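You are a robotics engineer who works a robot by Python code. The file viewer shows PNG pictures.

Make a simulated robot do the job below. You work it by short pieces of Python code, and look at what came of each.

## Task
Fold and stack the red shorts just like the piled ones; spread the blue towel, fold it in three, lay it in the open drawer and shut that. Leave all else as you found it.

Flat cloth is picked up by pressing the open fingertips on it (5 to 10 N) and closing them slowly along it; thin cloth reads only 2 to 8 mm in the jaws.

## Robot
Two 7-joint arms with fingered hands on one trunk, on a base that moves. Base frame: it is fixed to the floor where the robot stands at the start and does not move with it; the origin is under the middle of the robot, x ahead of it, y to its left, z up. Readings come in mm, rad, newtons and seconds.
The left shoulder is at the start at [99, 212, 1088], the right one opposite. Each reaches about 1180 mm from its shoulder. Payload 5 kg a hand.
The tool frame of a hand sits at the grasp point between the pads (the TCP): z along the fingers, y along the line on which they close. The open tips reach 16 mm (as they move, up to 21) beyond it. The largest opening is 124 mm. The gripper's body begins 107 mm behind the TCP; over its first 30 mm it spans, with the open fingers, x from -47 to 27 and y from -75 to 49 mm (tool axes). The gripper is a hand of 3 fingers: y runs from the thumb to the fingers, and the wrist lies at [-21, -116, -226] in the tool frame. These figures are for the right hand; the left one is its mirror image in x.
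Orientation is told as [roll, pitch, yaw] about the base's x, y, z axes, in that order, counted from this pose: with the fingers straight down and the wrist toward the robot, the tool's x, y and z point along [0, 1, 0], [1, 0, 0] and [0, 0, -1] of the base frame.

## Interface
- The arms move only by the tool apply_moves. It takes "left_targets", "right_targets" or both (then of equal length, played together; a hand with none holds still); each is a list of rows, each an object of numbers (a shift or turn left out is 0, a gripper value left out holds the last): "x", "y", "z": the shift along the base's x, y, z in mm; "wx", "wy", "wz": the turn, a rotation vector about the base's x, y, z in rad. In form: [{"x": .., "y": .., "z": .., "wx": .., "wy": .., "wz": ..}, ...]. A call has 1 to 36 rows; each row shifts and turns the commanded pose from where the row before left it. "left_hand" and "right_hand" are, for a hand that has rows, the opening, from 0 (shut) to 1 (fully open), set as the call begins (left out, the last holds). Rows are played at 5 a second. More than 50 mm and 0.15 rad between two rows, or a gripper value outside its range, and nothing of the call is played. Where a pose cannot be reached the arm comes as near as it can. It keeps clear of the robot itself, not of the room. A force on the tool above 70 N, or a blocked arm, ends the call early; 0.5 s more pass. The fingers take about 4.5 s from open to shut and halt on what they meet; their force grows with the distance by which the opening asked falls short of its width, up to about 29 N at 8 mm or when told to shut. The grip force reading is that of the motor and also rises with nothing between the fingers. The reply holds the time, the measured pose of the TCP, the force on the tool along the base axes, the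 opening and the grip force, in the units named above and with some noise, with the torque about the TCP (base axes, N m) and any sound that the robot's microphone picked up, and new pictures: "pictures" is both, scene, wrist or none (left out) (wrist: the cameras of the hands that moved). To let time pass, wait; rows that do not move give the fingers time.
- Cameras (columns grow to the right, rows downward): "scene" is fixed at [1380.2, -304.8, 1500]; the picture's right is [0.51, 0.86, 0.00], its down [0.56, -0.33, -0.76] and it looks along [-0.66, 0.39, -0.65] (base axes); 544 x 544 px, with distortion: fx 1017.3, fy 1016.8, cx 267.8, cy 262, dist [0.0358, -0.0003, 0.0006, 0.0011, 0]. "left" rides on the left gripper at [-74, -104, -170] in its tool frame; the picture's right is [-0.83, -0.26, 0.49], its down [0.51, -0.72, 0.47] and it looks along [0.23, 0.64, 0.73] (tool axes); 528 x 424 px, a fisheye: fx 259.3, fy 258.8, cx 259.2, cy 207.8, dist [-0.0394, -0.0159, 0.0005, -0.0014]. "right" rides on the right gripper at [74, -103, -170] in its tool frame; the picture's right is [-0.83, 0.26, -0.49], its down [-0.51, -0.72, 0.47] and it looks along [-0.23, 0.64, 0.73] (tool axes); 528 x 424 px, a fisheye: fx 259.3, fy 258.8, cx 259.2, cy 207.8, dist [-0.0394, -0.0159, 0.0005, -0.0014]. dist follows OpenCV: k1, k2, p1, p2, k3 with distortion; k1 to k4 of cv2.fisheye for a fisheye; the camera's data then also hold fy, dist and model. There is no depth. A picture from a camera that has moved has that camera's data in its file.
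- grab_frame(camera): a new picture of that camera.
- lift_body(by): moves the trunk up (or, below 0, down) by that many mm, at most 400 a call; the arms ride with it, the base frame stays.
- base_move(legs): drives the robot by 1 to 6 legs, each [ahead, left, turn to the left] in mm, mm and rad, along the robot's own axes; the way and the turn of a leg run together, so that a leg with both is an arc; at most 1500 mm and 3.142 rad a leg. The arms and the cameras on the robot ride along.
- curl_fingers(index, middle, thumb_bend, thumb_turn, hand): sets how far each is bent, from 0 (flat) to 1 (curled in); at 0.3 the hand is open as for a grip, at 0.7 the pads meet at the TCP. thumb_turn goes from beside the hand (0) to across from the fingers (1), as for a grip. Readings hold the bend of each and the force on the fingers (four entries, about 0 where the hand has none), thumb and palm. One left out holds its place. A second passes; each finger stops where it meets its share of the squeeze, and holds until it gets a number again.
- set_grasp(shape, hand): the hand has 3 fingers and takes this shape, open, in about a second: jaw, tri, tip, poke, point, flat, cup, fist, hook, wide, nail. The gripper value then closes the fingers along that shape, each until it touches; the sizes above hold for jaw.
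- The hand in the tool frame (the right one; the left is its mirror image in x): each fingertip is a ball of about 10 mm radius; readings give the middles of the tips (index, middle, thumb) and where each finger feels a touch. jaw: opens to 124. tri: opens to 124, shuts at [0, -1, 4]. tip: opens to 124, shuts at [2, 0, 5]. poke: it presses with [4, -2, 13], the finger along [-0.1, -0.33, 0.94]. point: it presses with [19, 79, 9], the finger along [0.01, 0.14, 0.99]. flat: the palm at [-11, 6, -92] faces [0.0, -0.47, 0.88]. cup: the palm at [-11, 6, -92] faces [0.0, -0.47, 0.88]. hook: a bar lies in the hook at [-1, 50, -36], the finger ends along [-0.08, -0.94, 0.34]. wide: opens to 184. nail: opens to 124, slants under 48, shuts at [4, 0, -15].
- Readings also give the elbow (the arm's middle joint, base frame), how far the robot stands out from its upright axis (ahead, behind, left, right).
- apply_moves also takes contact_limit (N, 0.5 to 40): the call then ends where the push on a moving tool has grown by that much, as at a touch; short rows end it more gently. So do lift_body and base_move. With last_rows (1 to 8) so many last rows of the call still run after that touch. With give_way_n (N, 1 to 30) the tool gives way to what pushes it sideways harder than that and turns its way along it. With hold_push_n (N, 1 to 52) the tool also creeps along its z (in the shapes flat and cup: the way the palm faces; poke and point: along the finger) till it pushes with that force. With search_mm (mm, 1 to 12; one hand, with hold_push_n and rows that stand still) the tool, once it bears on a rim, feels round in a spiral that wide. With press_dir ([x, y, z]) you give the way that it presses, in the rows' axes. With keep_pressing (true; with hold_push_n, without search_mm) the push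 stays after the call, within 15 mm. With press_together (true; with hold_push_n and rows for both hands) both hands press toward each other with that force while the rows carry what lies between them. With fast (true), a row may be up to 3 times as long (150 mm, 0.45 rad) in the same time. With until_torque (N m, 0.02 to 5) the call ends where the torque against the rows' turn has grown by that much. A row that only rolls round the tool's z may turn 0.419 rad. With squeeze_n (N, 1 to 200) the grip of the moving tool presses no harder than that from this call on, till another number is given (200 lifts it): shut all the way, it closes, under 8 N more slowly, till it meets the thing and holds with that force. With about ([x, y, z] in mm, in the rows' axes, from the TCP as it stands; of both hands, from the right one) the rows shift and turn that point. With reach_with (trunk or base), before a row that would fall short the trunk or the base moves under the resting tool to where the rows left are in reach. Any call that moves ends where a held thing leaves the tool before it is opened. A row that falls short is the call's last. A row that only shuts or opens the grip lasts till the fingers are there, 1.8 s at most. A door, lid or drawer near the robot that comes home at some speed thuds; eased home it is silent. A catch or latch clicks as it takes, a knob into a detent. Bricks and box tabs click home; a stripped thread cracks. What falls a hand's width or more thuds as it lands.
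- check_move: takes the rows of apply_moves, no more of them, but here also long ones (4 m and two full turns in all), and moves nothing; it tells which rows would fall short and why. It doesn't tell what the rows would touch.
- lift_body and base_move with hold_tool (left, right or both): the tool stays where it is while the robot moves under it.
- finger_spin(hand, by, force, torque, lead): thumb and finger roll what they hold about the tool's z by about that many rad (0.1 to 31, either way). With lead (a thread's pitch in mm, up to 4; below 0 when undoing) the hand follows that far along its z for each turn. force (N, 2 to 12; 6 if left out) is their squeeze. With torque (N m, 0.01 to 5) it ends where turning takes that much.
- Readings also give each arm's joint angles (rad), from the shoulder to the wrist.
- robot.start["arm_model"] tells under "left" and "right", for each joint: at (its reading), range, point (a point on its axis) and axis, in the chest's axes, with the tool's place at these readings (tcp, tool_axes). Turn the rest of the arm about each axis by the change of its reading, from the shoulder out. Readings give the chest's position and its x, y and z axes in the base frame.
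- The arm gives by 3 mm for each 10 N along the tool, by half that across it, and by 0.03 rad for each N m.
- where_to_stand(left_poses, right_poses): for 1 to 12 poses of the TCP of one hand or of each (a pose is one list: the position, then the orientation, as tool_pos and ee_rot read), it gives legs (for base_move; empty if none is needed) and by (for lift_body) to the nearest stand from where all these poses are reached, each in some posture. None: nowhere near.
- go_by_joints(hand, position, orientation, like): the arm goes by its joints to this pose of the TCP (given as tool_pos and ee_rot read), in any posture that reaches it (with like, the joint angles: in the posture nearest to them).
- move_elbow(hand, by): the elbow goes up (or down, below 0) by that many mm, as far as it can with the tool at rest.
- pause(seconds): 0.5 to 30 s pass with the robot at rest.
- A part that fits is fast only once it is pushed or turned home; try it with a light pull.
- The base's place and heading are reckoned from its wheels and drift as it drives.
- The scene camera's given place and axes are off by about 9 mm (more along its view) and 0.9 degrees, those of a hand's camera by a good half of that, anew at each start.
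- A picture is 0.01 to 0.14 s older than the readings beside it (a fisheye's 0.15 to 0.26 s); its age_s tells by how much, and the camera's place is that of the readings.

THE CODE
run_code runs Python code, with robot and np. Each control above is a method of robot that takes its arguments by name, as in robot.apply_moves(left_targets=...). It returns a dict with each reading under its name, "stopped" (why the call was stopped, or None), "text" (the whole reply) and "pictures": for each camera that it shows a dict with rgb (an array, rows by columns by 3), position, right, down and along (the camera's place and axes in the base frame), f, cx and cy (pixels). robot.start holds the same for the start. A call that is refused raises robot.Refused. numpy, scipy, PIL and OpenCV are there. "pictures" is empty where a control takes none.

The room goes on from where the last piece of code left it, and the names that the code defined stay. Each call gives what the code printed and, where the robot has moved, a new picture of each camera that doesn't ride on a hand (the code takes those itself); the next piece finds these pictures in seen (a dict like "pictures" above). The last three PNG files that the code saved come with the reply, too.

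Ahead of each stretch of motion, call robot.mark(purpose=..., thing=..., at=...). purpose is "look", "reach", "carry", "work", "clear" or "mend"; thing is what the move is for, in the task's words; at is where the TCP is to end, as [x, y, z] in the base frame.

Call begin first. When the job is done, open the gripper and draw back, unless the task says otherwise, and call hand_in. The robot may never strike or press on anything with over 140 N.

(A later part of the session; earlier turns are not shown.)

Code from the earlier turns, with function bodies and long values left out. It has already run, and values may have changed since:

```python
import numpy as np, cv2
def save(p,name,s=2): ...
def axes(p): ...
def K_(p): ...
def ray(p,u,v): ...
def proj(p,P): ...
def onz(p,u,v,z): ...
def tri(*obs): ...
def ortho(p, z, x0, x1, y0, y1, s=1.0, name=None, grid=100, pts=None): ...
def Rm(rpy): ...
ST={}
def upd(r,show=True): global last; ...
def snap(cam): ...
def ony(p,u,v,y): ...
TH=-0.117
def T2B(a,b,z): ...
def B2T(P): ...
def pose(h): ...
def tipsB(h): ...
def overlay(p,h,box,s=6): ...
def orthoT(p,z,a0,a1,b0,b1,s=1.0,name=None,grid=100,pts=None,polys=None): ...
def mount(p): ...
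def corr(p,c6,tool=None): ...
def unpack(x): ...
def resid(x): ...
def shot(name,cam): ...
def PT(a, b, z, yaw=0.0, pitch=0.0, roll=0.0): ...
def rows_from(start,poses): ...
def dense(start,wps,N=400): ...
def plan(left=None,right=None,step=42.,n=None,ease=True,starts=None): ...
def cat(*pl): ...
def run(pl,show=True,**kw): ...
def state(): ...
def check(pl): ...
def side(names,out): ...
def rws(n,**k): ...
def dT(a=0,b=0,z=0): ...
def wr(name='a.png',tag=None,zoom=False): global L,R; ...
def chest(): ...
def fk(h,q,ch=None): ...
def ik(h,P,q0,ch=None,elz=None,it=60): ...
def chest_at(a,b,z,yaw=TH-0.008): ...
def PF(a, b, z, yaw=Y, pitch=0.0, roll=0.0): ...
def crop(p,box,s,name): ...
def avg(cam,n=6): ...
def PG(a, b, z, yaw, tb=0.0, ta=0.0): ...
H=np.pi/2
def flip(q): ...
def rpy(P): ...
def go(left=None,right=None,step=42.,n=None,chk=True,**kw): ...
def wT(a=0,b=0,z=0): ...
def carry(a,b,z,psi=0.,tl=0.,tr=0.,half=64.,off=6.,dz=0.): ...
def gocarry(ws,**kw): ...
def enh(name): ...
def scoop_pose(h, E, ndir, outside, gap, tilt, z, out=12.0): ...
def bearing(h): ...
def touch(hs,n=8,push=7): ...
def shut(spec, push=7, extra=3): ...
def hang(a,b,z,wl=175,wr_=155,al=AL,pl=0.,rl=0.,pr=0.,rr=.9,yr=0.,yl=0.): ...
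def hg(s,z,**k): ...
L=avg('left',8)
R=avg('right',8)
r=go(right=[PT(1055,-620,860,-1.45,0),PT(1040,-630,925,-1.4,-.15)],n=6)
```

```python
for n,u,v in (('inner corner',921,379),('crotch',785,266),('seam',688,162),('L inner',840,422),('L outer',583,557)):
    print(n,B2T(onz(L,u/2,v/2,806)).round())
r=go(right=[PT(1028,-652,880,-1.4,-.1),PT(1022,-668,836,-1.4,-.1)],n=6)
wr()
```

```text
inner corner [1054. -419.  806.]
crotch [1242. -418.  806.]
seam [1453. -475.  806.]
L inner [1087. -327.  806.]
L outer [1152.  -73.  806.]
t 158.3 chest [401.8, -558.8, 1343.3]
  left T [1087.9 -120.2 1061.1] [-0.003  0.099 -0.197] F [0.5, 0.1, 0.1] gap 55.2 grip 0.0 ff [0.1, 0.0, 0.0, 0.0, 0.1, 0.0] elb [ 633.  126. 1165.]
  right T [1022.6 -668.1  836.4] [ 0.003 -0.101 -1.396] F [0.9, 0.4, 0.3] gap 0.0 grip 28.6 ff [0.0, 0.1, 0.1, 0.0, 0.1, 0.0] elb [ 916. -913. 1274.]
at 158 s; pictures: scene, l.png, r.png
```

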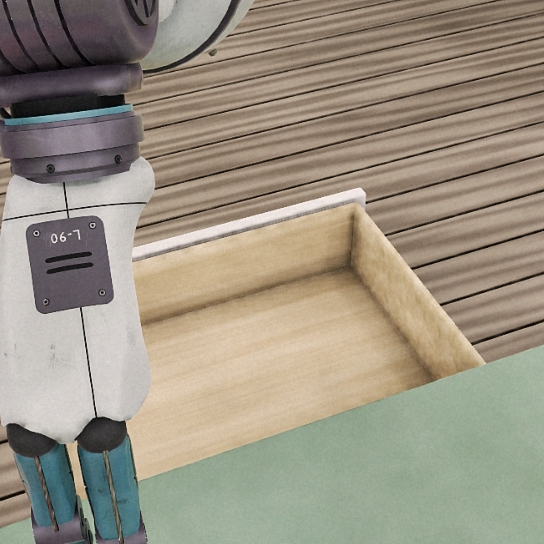

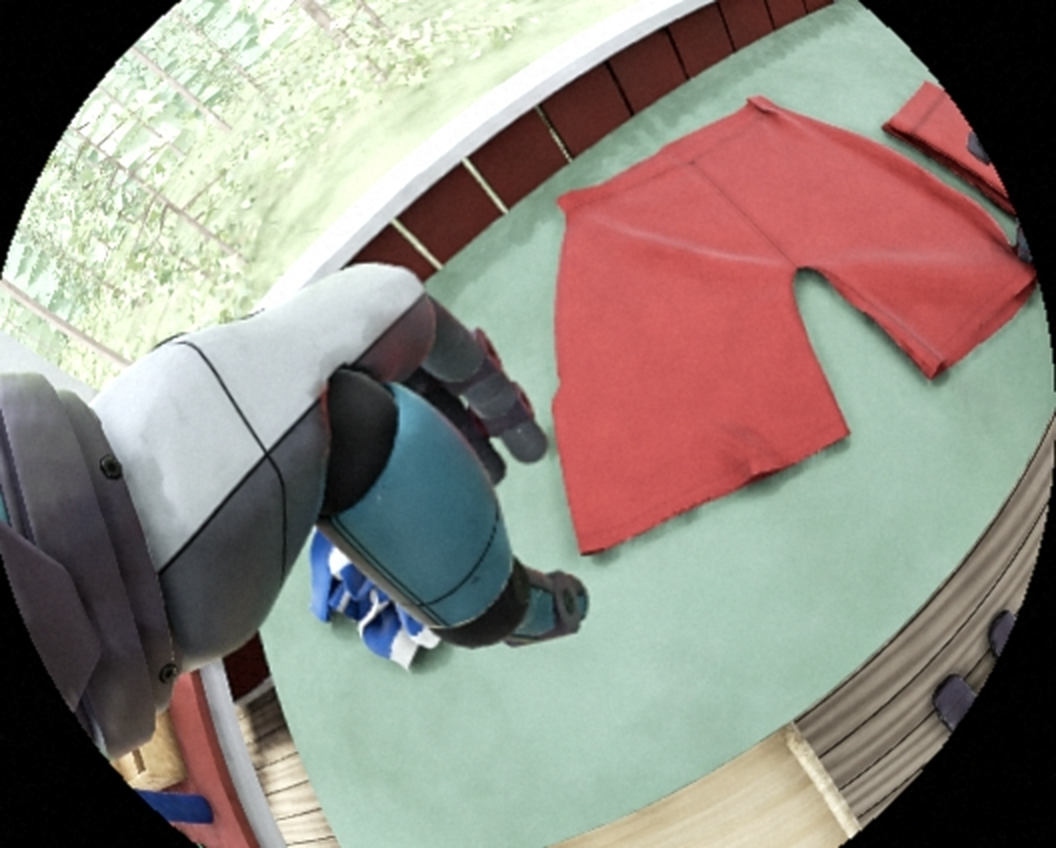

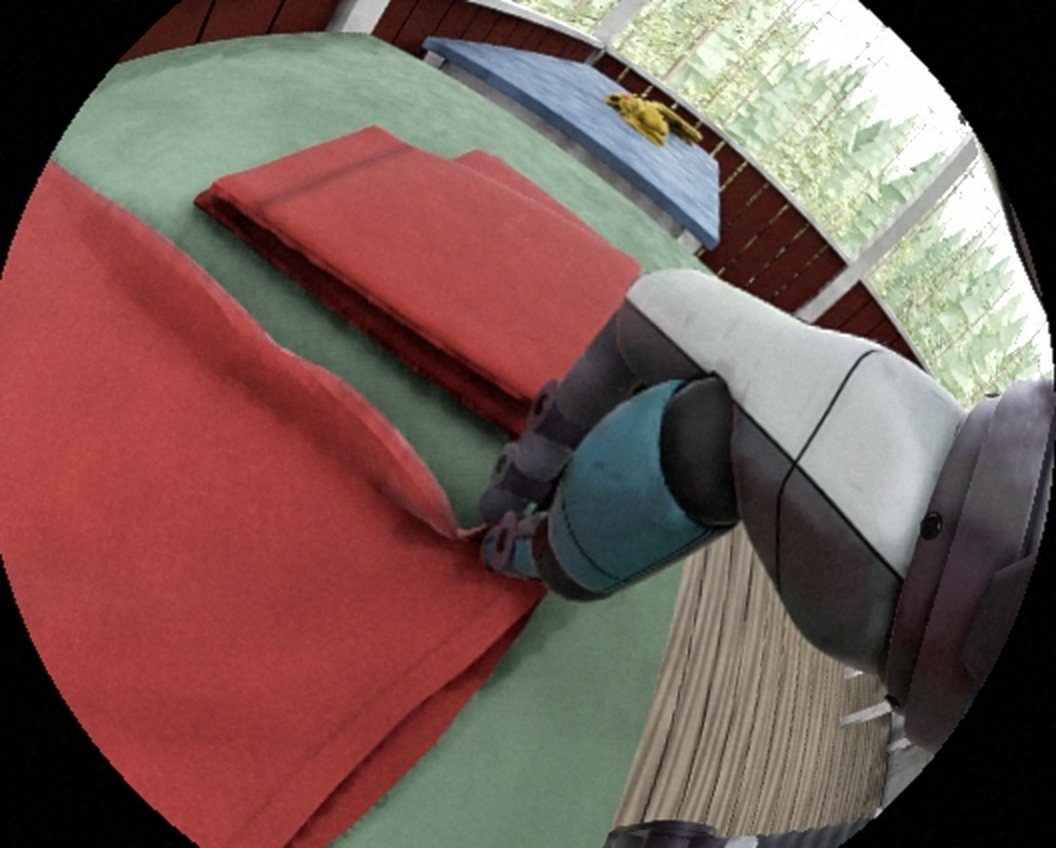

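```python
robot.mark(purpose='clear',thing='red shorts',at=list(T2B(1100,-560,1060).round()))
r=run(dict(right_targets=[dT(b=3,z=-2)]*2+rws(4,z=0)),right_hand=.4,show=False)
r=go(right=[PT(1025,-655,900,-1.3,-.05),PT(1100,-600,1060,0,.1)])
wr(tag='11')
orthoT(L,808,950,1640,-800,0,.9,'ol.png',50);orthoT(R,808,950,1640,-800,0,.9,'or.png',50);side(['ol.png','or.png'],'a.png');save(L,'l.png');save(R,'r.png')
```

```text
t 162.9 chest [401.7, -559.0, 1343.2]
  left T [1087.8 -120.4 1060.9] [-0.003  0.101 -0.197] F [0.6, -0.2, 0.0] gap 55.2 grip 0.0 ff [0.0, 0.0, 0.1, 0.0, 0.1, 0.0] elb [ 633.  126. 1165.]
  right T [1099.8 -600.9 1059.7] [-0.001  0.098 -0.002] F [0.1, -0.1, 0.7] gap 50.1 grip 0.0 ff [0.1, 0.0, 0.1, 0.1, 0.1, 0.1] elb [  850. -1013.  1433.]
at 163 s; pictures: scene, a.png, l.png, r.png
```

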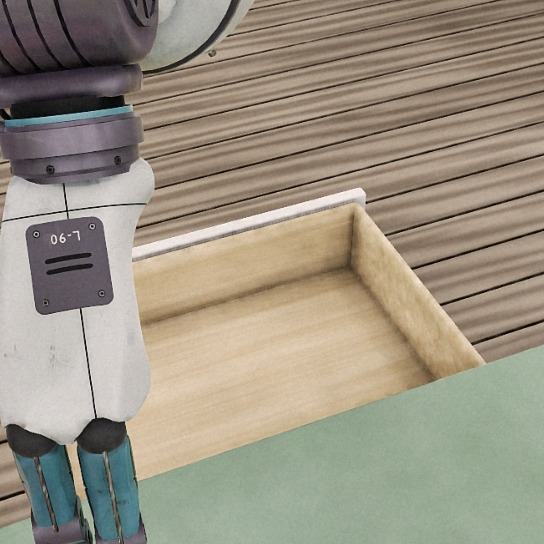

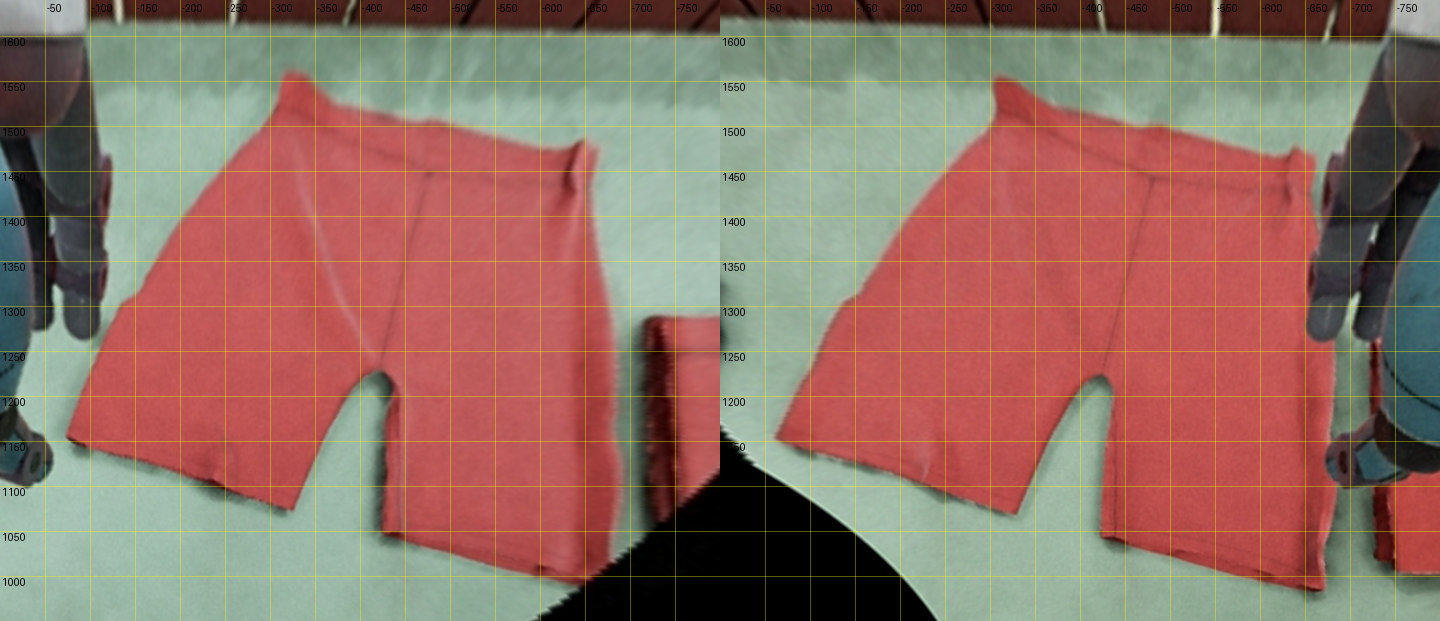

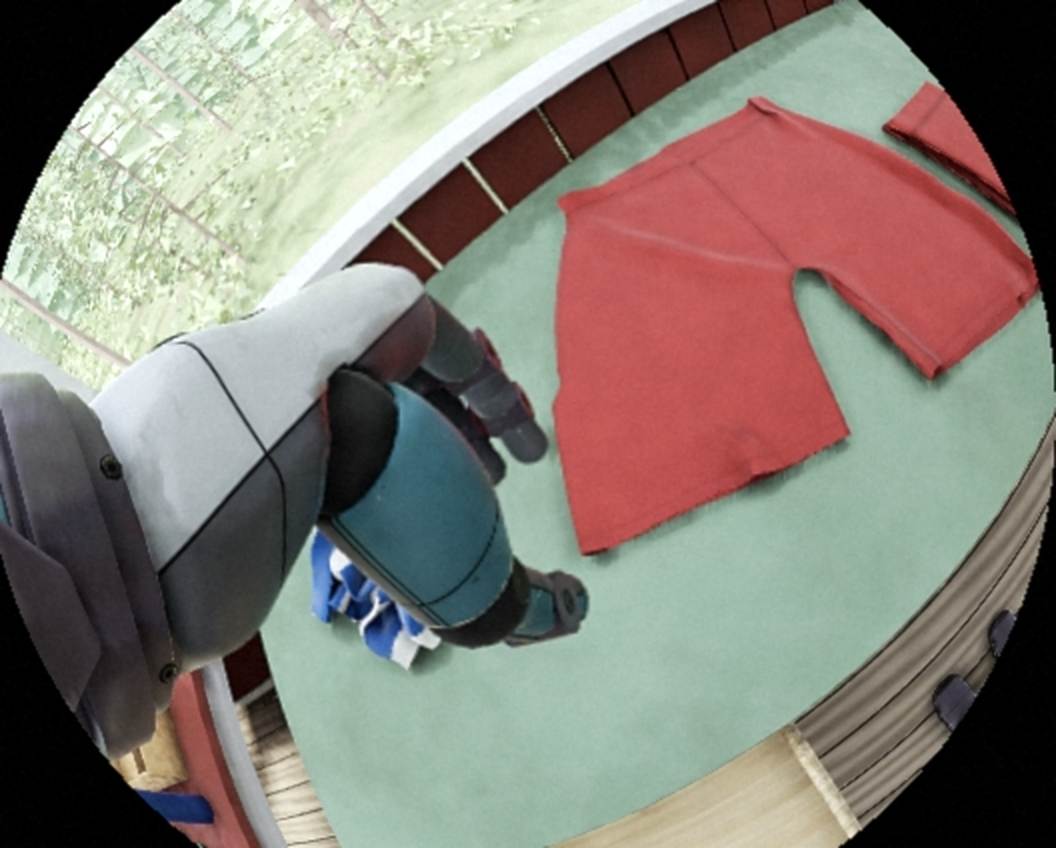

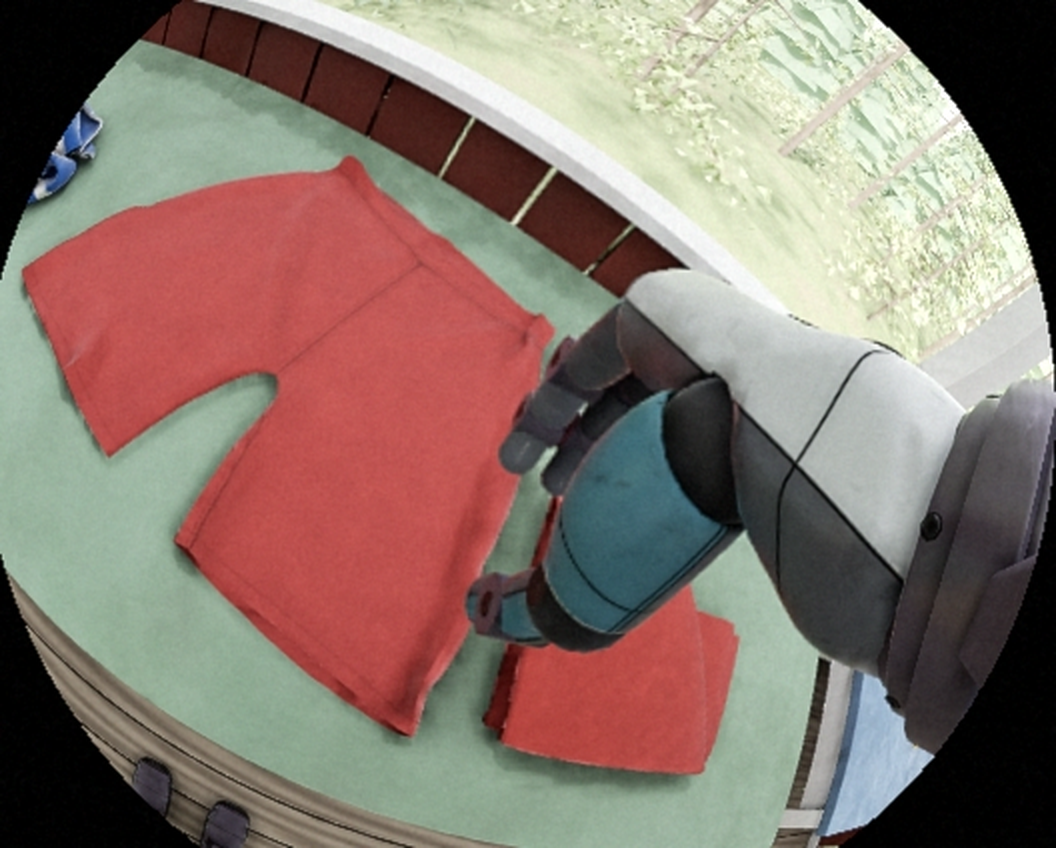

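```python
def baseT():
    x,y,h=ST['robot x, y, heading']; p=B2T([x,y,0]); return p[0],p[1],h-TH
def virt(P,nb):
    a0,b0,h0=baseT(); Q=Rm([0,0,h0-nb[2]])
    return (T2B(a0,b0,0)+Q@(P[0]-T2B(nb[0],nb[1],0)), Q@P[1])
def vcheck(nb,left=None,right=None):
    pl={}
    for h,w in(('left',left),('right',right)):
        if w: pl[h+'_targets']=rows_from(pose(h),[virt(P,nb) for P in w])
    t=robot.check_move(**pl)['text'].split('\n'); print(nb,t[:len(t)-len(pl)])
def leg_to(nb):
    # one leg (an arc) that ends at the stand nb
    a0,b0,h0=baseT(); d=(Rm([0,0,-h0])@np.array([nb[0]-a0,nb[1]-b0,0]))[:2]; t=nb[2]-h0
    if abs(t)<1e-3: return [float(d[0]),float(d[1]),0.]
    A=np.array([[np.sin(t),-(1-np.cos(t))],[1-np.cos(t),np.sin(t)]])/t; v=np.linalg.solve(A,d); return [float(v[0]),float(v[1]),float(t)]
print(baseT())
Lw=[PT(1165,-105,900,1.154-np.pi),PT(1165,-105,820,1.154-np.pi),PT(1140,-200,1010,-1.9,.1),PT(1085,-390,1100,-1.83,.25),PT(1025,-590,1000,-1.75,.4),PT(1005,-655,840,-1.7,.5)]
Rw=[PT(1512,-325,900,1.315),PT(1512,-325,820,1.315),PT(1500,-375,935,1.315,-.1),PT(1473,-487,985,1.315,-.3),PT(1447,-595,935,1.315,-.5),PT(1437,-645,845,1.315,-.6)]
for nb in ((600,-520,.35),(600,-600,.35),(620,-560,.2),(580,-600,.5)): vcheck(nb,Lw,Rw)
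```

```text
(np.float64(449.25195444429573), np.float64(-507.82923451489125), -0.007999999999999993)
(600, -520, 0.35) ['every row is in reach']
(600, -600, 0.35) ['every row is in reach']
(620, -560, 0.2) ['every row is in reach']
(580, -600, 0.5) ['every row is in reach']
at 163 s; pictures: scene
```

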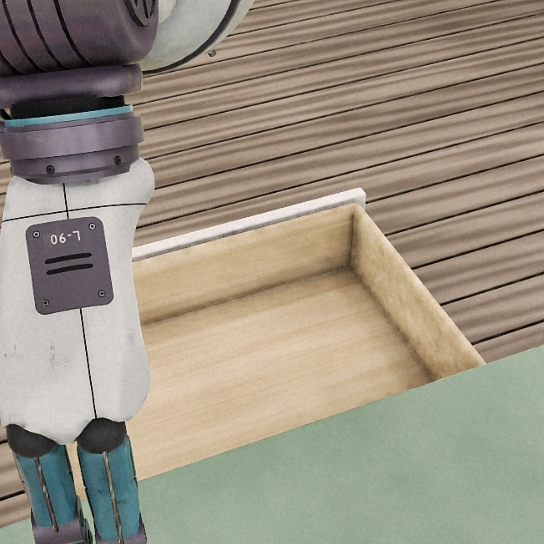

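```python
robot.mark(purpose='reach',thing='red shorts',at=list(T2B(1512,-325,875).round()))
r=upd(robot.base_move(legs=[leg_to((600,-560,.3))]),False); print(r['stopped'],baseT())
r=go(left=[PT(1140,-70,980,-1.2),PT(1165,-105,875,1.154-np.pi)],right=[PT(1420,-370,980,.95),PT(1510,-325,885,1.315)],left_hand=.4,right_hand=.4)
wr(tag='12')
orthoT(L,806,1060,1300,-240,0,2.8,'ol.png',20,pts=[B2T(t) for t in tipsB('left')]);orthoT(R,810,1380,1620,-460,-220,2.8,'or.png',20,pts=[B2T(t) for t in tipsB('right')]);side(['ol.png','or.png'],'a.png');save(L,'l.png');save(R,'r.png')
```

```text
None (np.float64(596.4018479903341), np.float64(-561.3176335317772), 0.297)
t 169.2 chest [546.7, -623.6, 1343.7]
  left T [1165.  -104.8  875. ] [-0.002  0.002 -1.984] F [0.1, 0.3, 0.2] gap 48.3 grip 0.1 ff [0.1, 0.0, 0.0, 0.0, 0.1, 0.0] elb [ 789.    4. 1094.]
  right T [1510.2 -325.7  885.5] [ 0.004 -0.003  1.316] F [0.4, -0.4, 0.1] gap 50.1 grip 0.0 ff [0.0, 0.0, 0.0, 0.1, 0.0, 0.0] elb [1160. -700. 1226.]
at 169 s; pictures: scene, a.png, l.png, r.png
```

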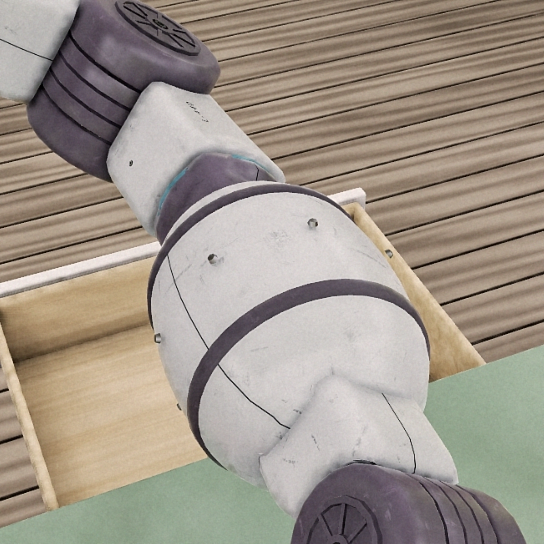

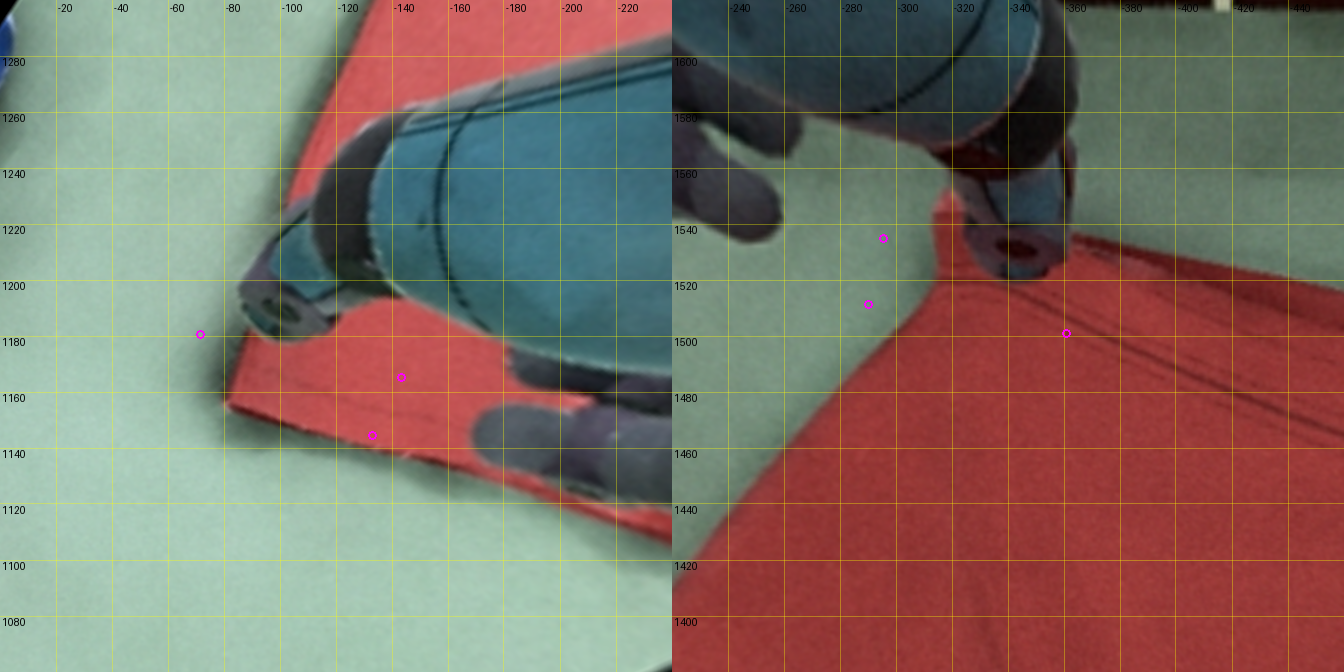

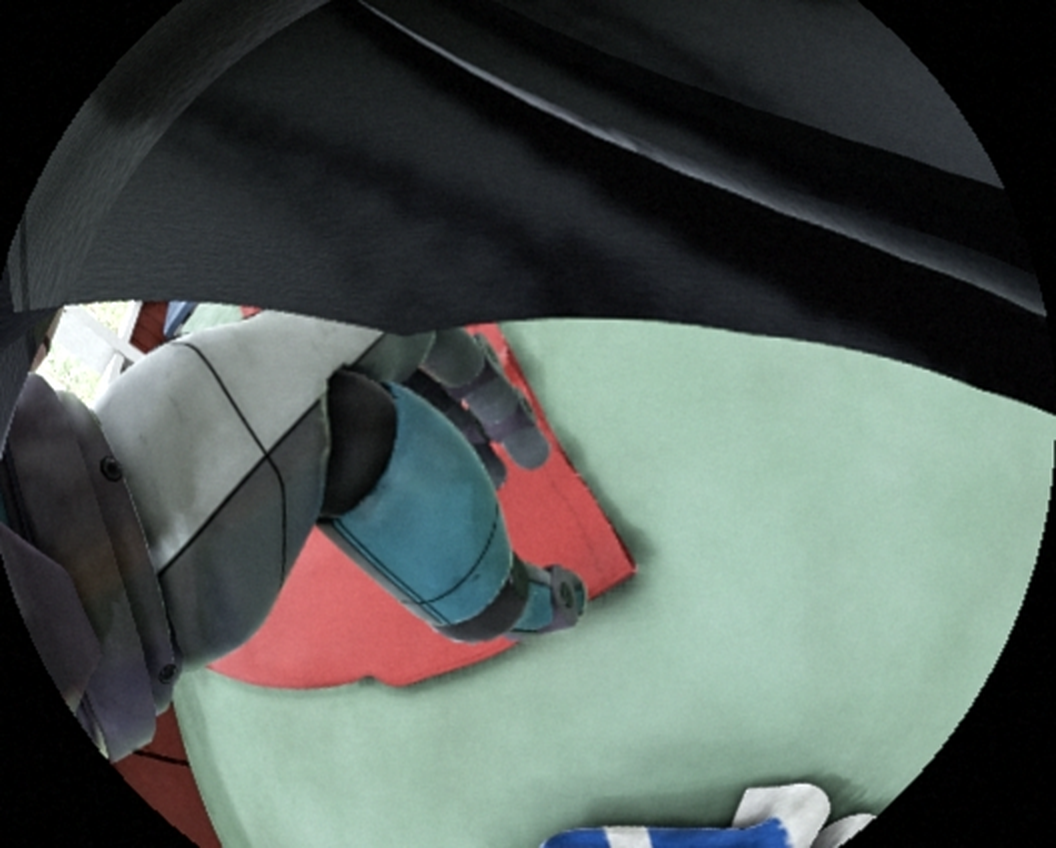

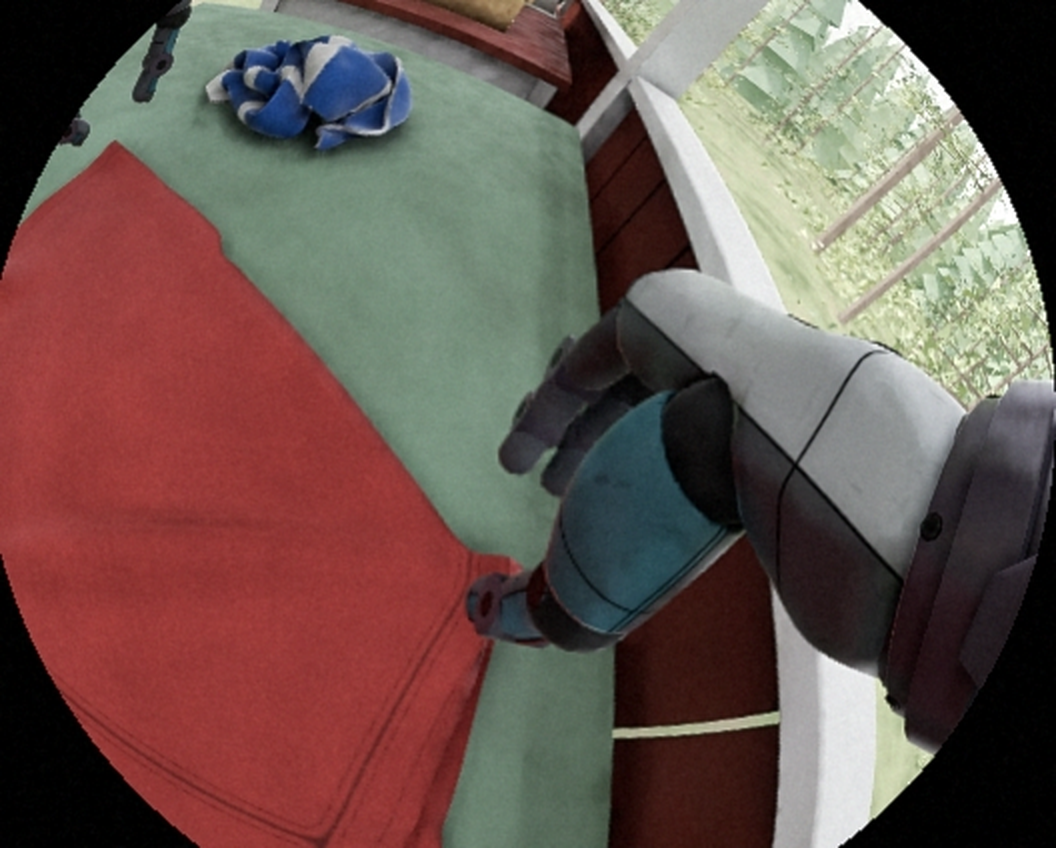

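```python
robot.mark(purpose='work',thing='red shorts',at=list(T2B(1524,-333,818).round()))
r=go(left=[scoop_pose('left',(1185,-90),1.2,'thumb',42,.07,838)],right=[scoop_pose('right',(1526,-315),1.38,'fingers',42,.05,836)],left_hand=42/124,right_hand=42/124,n=5,show=False)
touch(['left','right'])
wr()
```

```text
t 174.3 chest [546.9, -623.6, 1344.0]
  left T [1178.7 -109.1  825.9] [ 0.    -0.07  -1.946] F [0.6, 0.1, 0.0] gap 42.1 grip 0.1 ff [0.0, 0.0, 0.1, 0.1, 0.0, 0.0] elb [ 806.  -19. 1078.]
  right T [1519.5 -334.1  830.2] [-0.007  0.051  1.375] F [0.5, -0.2, 0.5] gap 41.0 grip 0.1 ff [0.1, 0.0, 0.0, 0.0, 0.0, 0.0] elb [1117. -571. 1195.]
bearing y {'left': 112, 'right': -49}
at 174 s; pictures: scene, l.png, r.png
```

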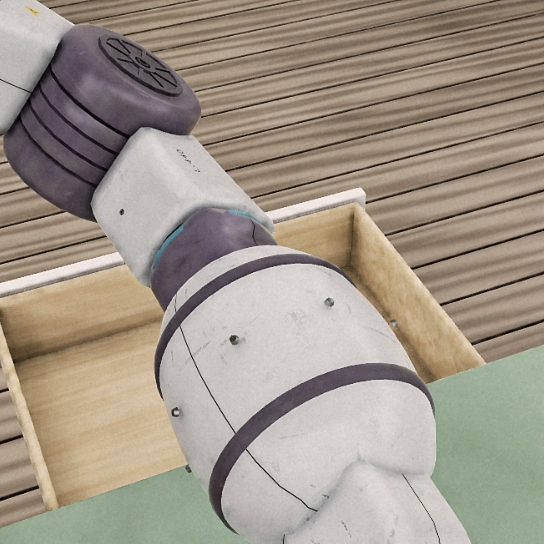

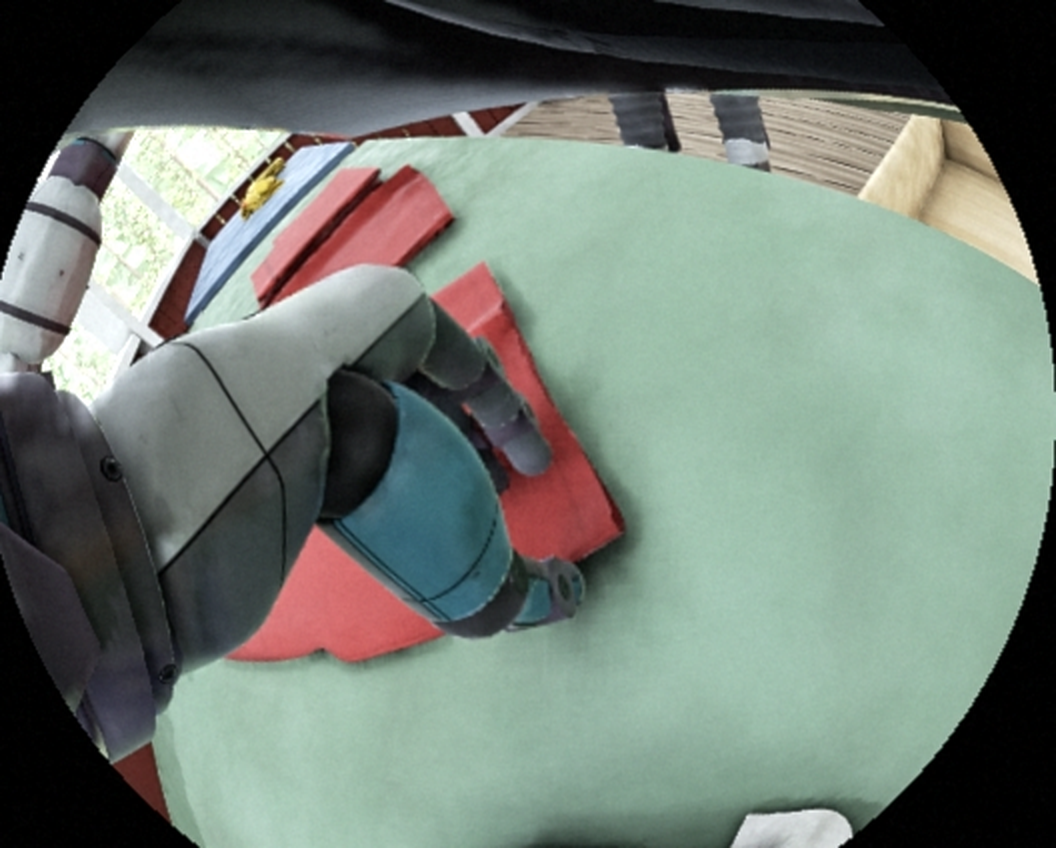

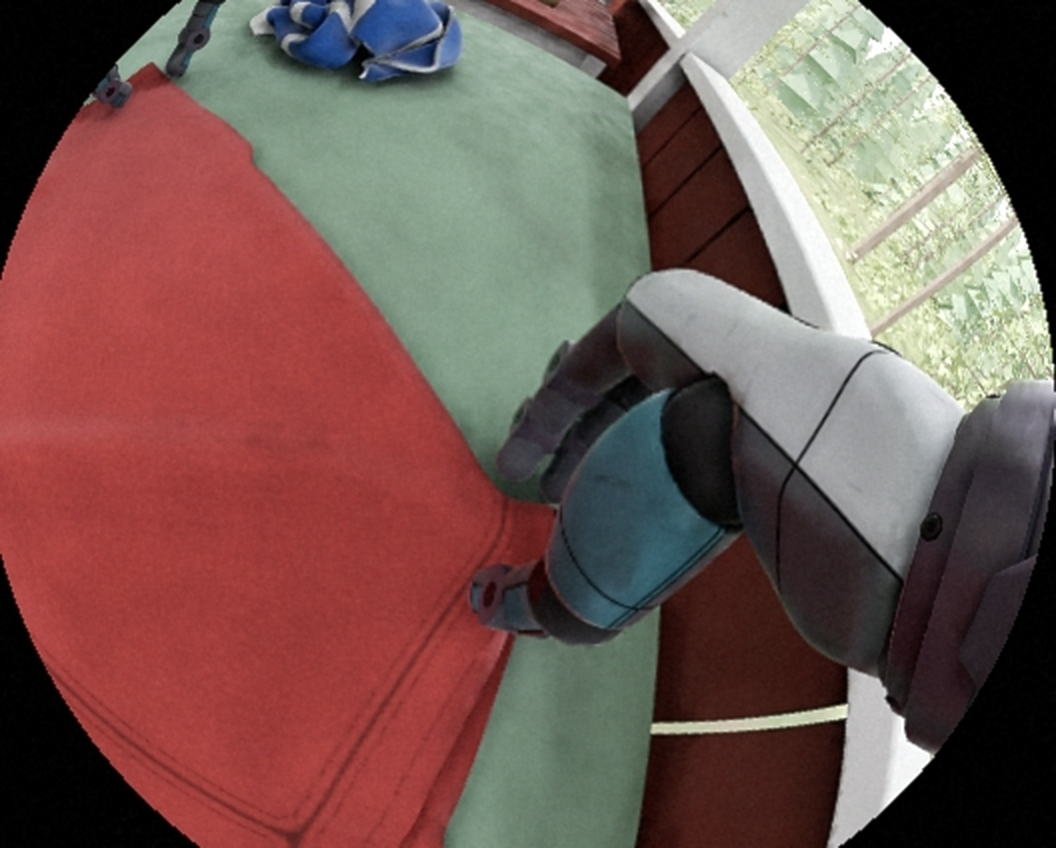

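```python
print([l for l in last['text'].split('\n') if ':' not in l[:30] or 'short' in l], ST['right_joint angles'])
r=upd(robot.lift_body(by=-70,hold_tool='both'),False); state(); print(r['stopped'])
```

```text
['right hand out of reach, approached as far as the arm can: row 2 (row 2: the arm is stretched; short by 0.0 mm and 0.0 rad)', "left joints allow a turn about the tool's z of: [1.396, -3.491]", "right joints allow a turn about the tool's z of: [0.524, 0.0]"] [1.539, -0.028, -1.552, 0.07, 2.105, -0.984, -1.237]
t 177.5 chest [576.9, -617.7, 1270.4]
  left T [1178.4 -108.5  826.5] [ 0.002 -0.068 -1.946] F [0.4, 0.0, -0.1] gap 42.1 grip 0.0 ff [0.0, 0.1, 0.0, 0.0, 0.1, 0.0] elb [ 805.   15. 1009.]
  right T [1520.2 -333.5  829.8] [-0.009  0.051  1.375] F [0.5, -0.1, 0.2] gap 41.0 grip 0.0 ff [0.1, 0.0, 0.0, 0.0, 0.1, 0.0] elb [1195. -723. 1167.]
None
at 178 s; pictures: scene
```

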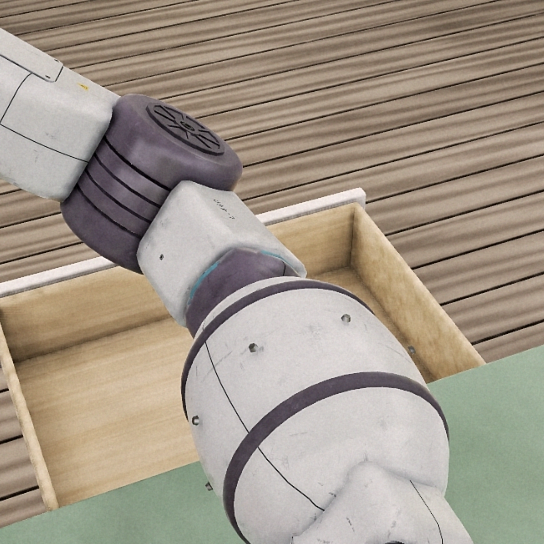

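```python
run(dict(left_targets=rws(6,z=-1.5),right_targets=rws(6,z=-2.5)),contact_limit=3,show=False)
run(dict(left_targets=rws(4,z=0),right_targets=rws(4,z=0)),hold_push_n=7); print({h:bearing(h) for h in('left','right')})
wr(zoom=True)
```

```text
STOPPED stopped in row 5 (left hand): the force on the tool changed by as much as was asked; the commanded pose now lies on the row's line, as far along as the tool got
t 180.1 chest [576.5, -618.0, 1267.7]
  left T [1178.3 -108.6  821.9] [ 0.002 -0.061 -1.946] F [1.2, 0.3, 7.0] gap 42.4 grip 0.0 ff [0.0, 0.0, 0.1, 0.1, 6.9, 0.0] elb [ 804.   24. 1019.]
  right T [1519.8 -332.9  817.3] [-0.009  0.045  1.375] F [0.2, -0.6, 6.4] gap 41.1 grip 0.1 ff [4.9, 0.5, 0.1, 0.1, 0.0, 0.1] elb [1194. -720. 1156.]
{'left': -37, 'right': 21}
at 180 s; pictures: scene, a.png, l.png, r.png
```

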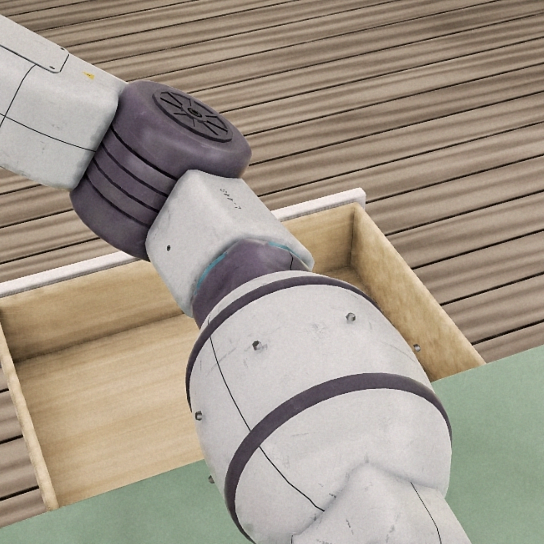

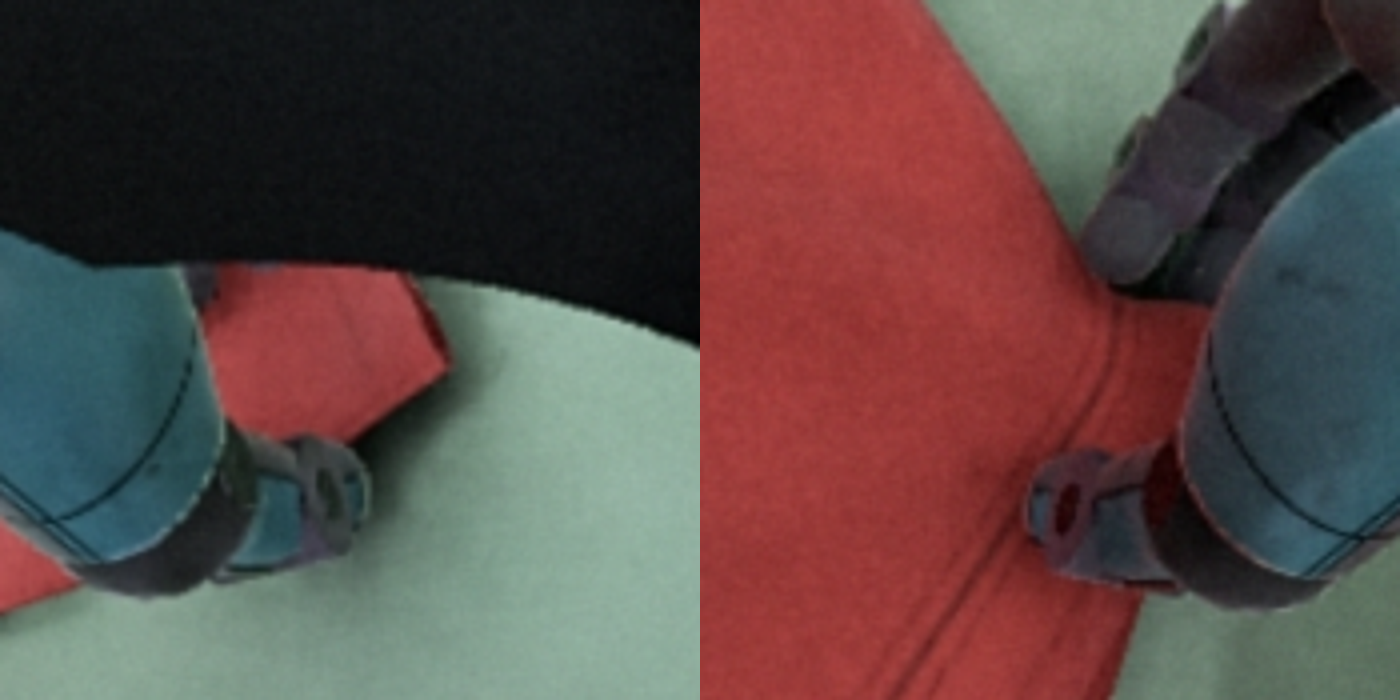

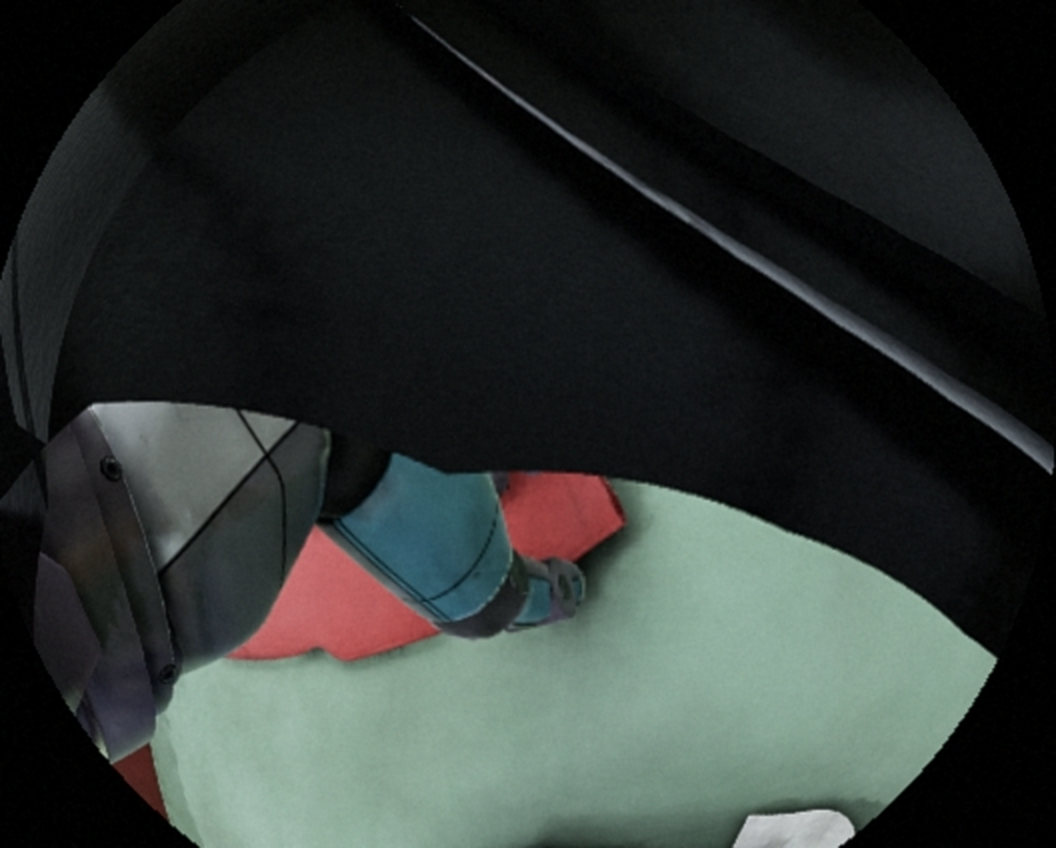

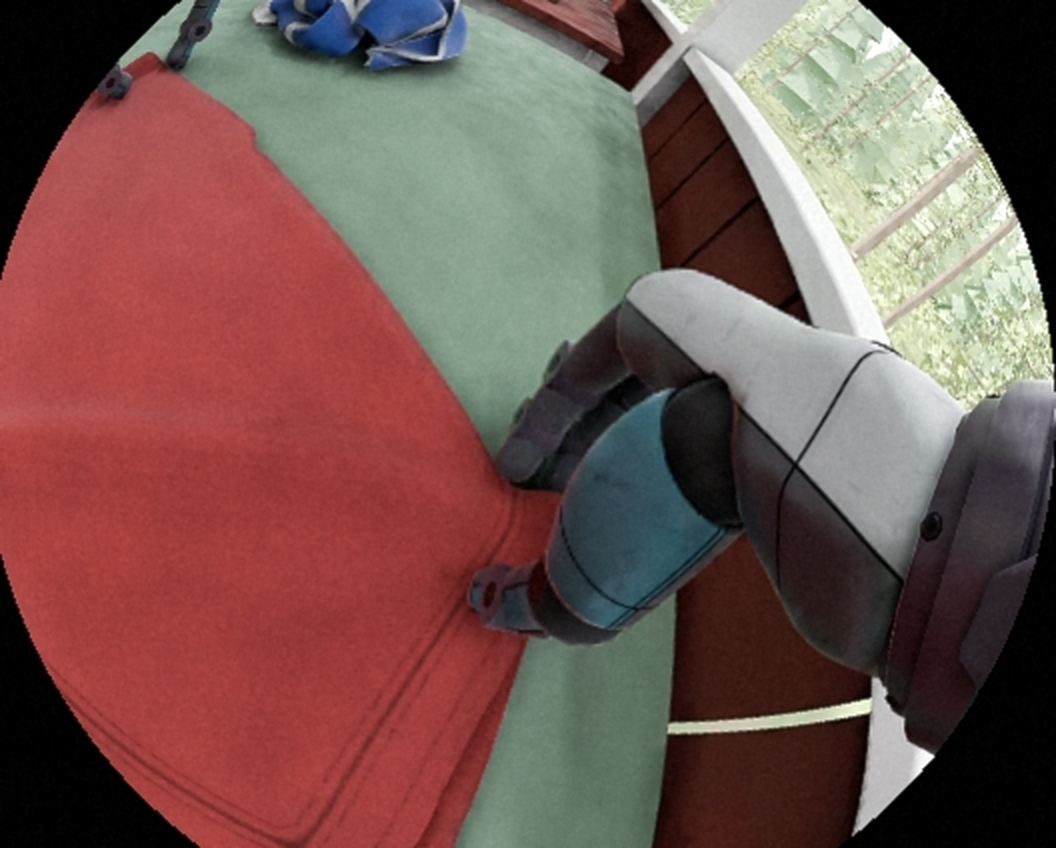

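```python
def tiltrow(h,ang):
    w=pose(h)[1][:,0]*ang; return dict(wx=float(w[0]),wy=float(w[1]),wz=float(w[2]))
run(dict(left_targets=[tiltrow('left',.025)]+rws(2,z=0),right_targets=rws(3,z=0)),hold_push_n=7,show=False); print({h:bearing(h) for h in('left','right')})
r=shut({'left':(1.2-np.pi,16),'right':(1.38-np.pi,16)})
robot.mark(purpose='work',thing='red shorts',at=list(T2B(1510,-370,890).round()))
r=go(left=[PT(1171,-128,860,-1.94,0),PT(1163,-150,925,-1.92,.05)],right=[PT(1515,-352,845,1.37,0),PT(1510,-368,885,1.35,-.05)],n=6)
wr()
```

```text
{'left': -23, 'right': 22}
t 185.8 chest [577.0, -617.7, 1267.6]
  left T [1172.8 -123.7  821.3] [ 0.006 -0.042 -1.946] F [2.3, 1.4, 7.5] gap 0.0 grip 29.0 ff [0.0, 0.0, 0.0, 0.1, 1.5, 0.0] elb [ 797.   24. 1014.]
  right T [1517.6 -347.8  816.8] [-0.007  0.047  1.374] F [1.4, 2.0, 6.8] gap 0.0 grip 28.5 ff [2.5, 0.0, 0.0, 0.0, 0.0, 0.1] elb [1194. -738. 1157.]
{'left': [[-9.1, 3.2, 4.8], [14.7, 0.4, 2.5], [1.1, -14.8, 3.4]], 'right': [[9.5, 7.4, 6.2], [-15.3, 3.1, 4.3], [0.6, -13.6, 4.3]]}
t 187.5 chest [578.3, -617.5, 1266.9]
  left T [1162.7 -150.7  921.7] [-0.002  0.042 -1.916] F [1.0, -0.6, -0.7] gap 0.0 grip 29.0 ff [0.0, 0.1, 0.1, 0.1, 0.0, 0.0] elb [ 800.   50. 1058.]
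  right T [1510.  -369.6  880.4] [ 0.005 -0.045  1.355] F [-0.1, 0.4, -0.2] gap 0.0 grip 29.6 ff [0.1, 0.0, 0.0, 0.1, 0.2, 0.0] elb [1195. -804. 1180.]
at 188 s; pictures: scene, l.png, r.png
```

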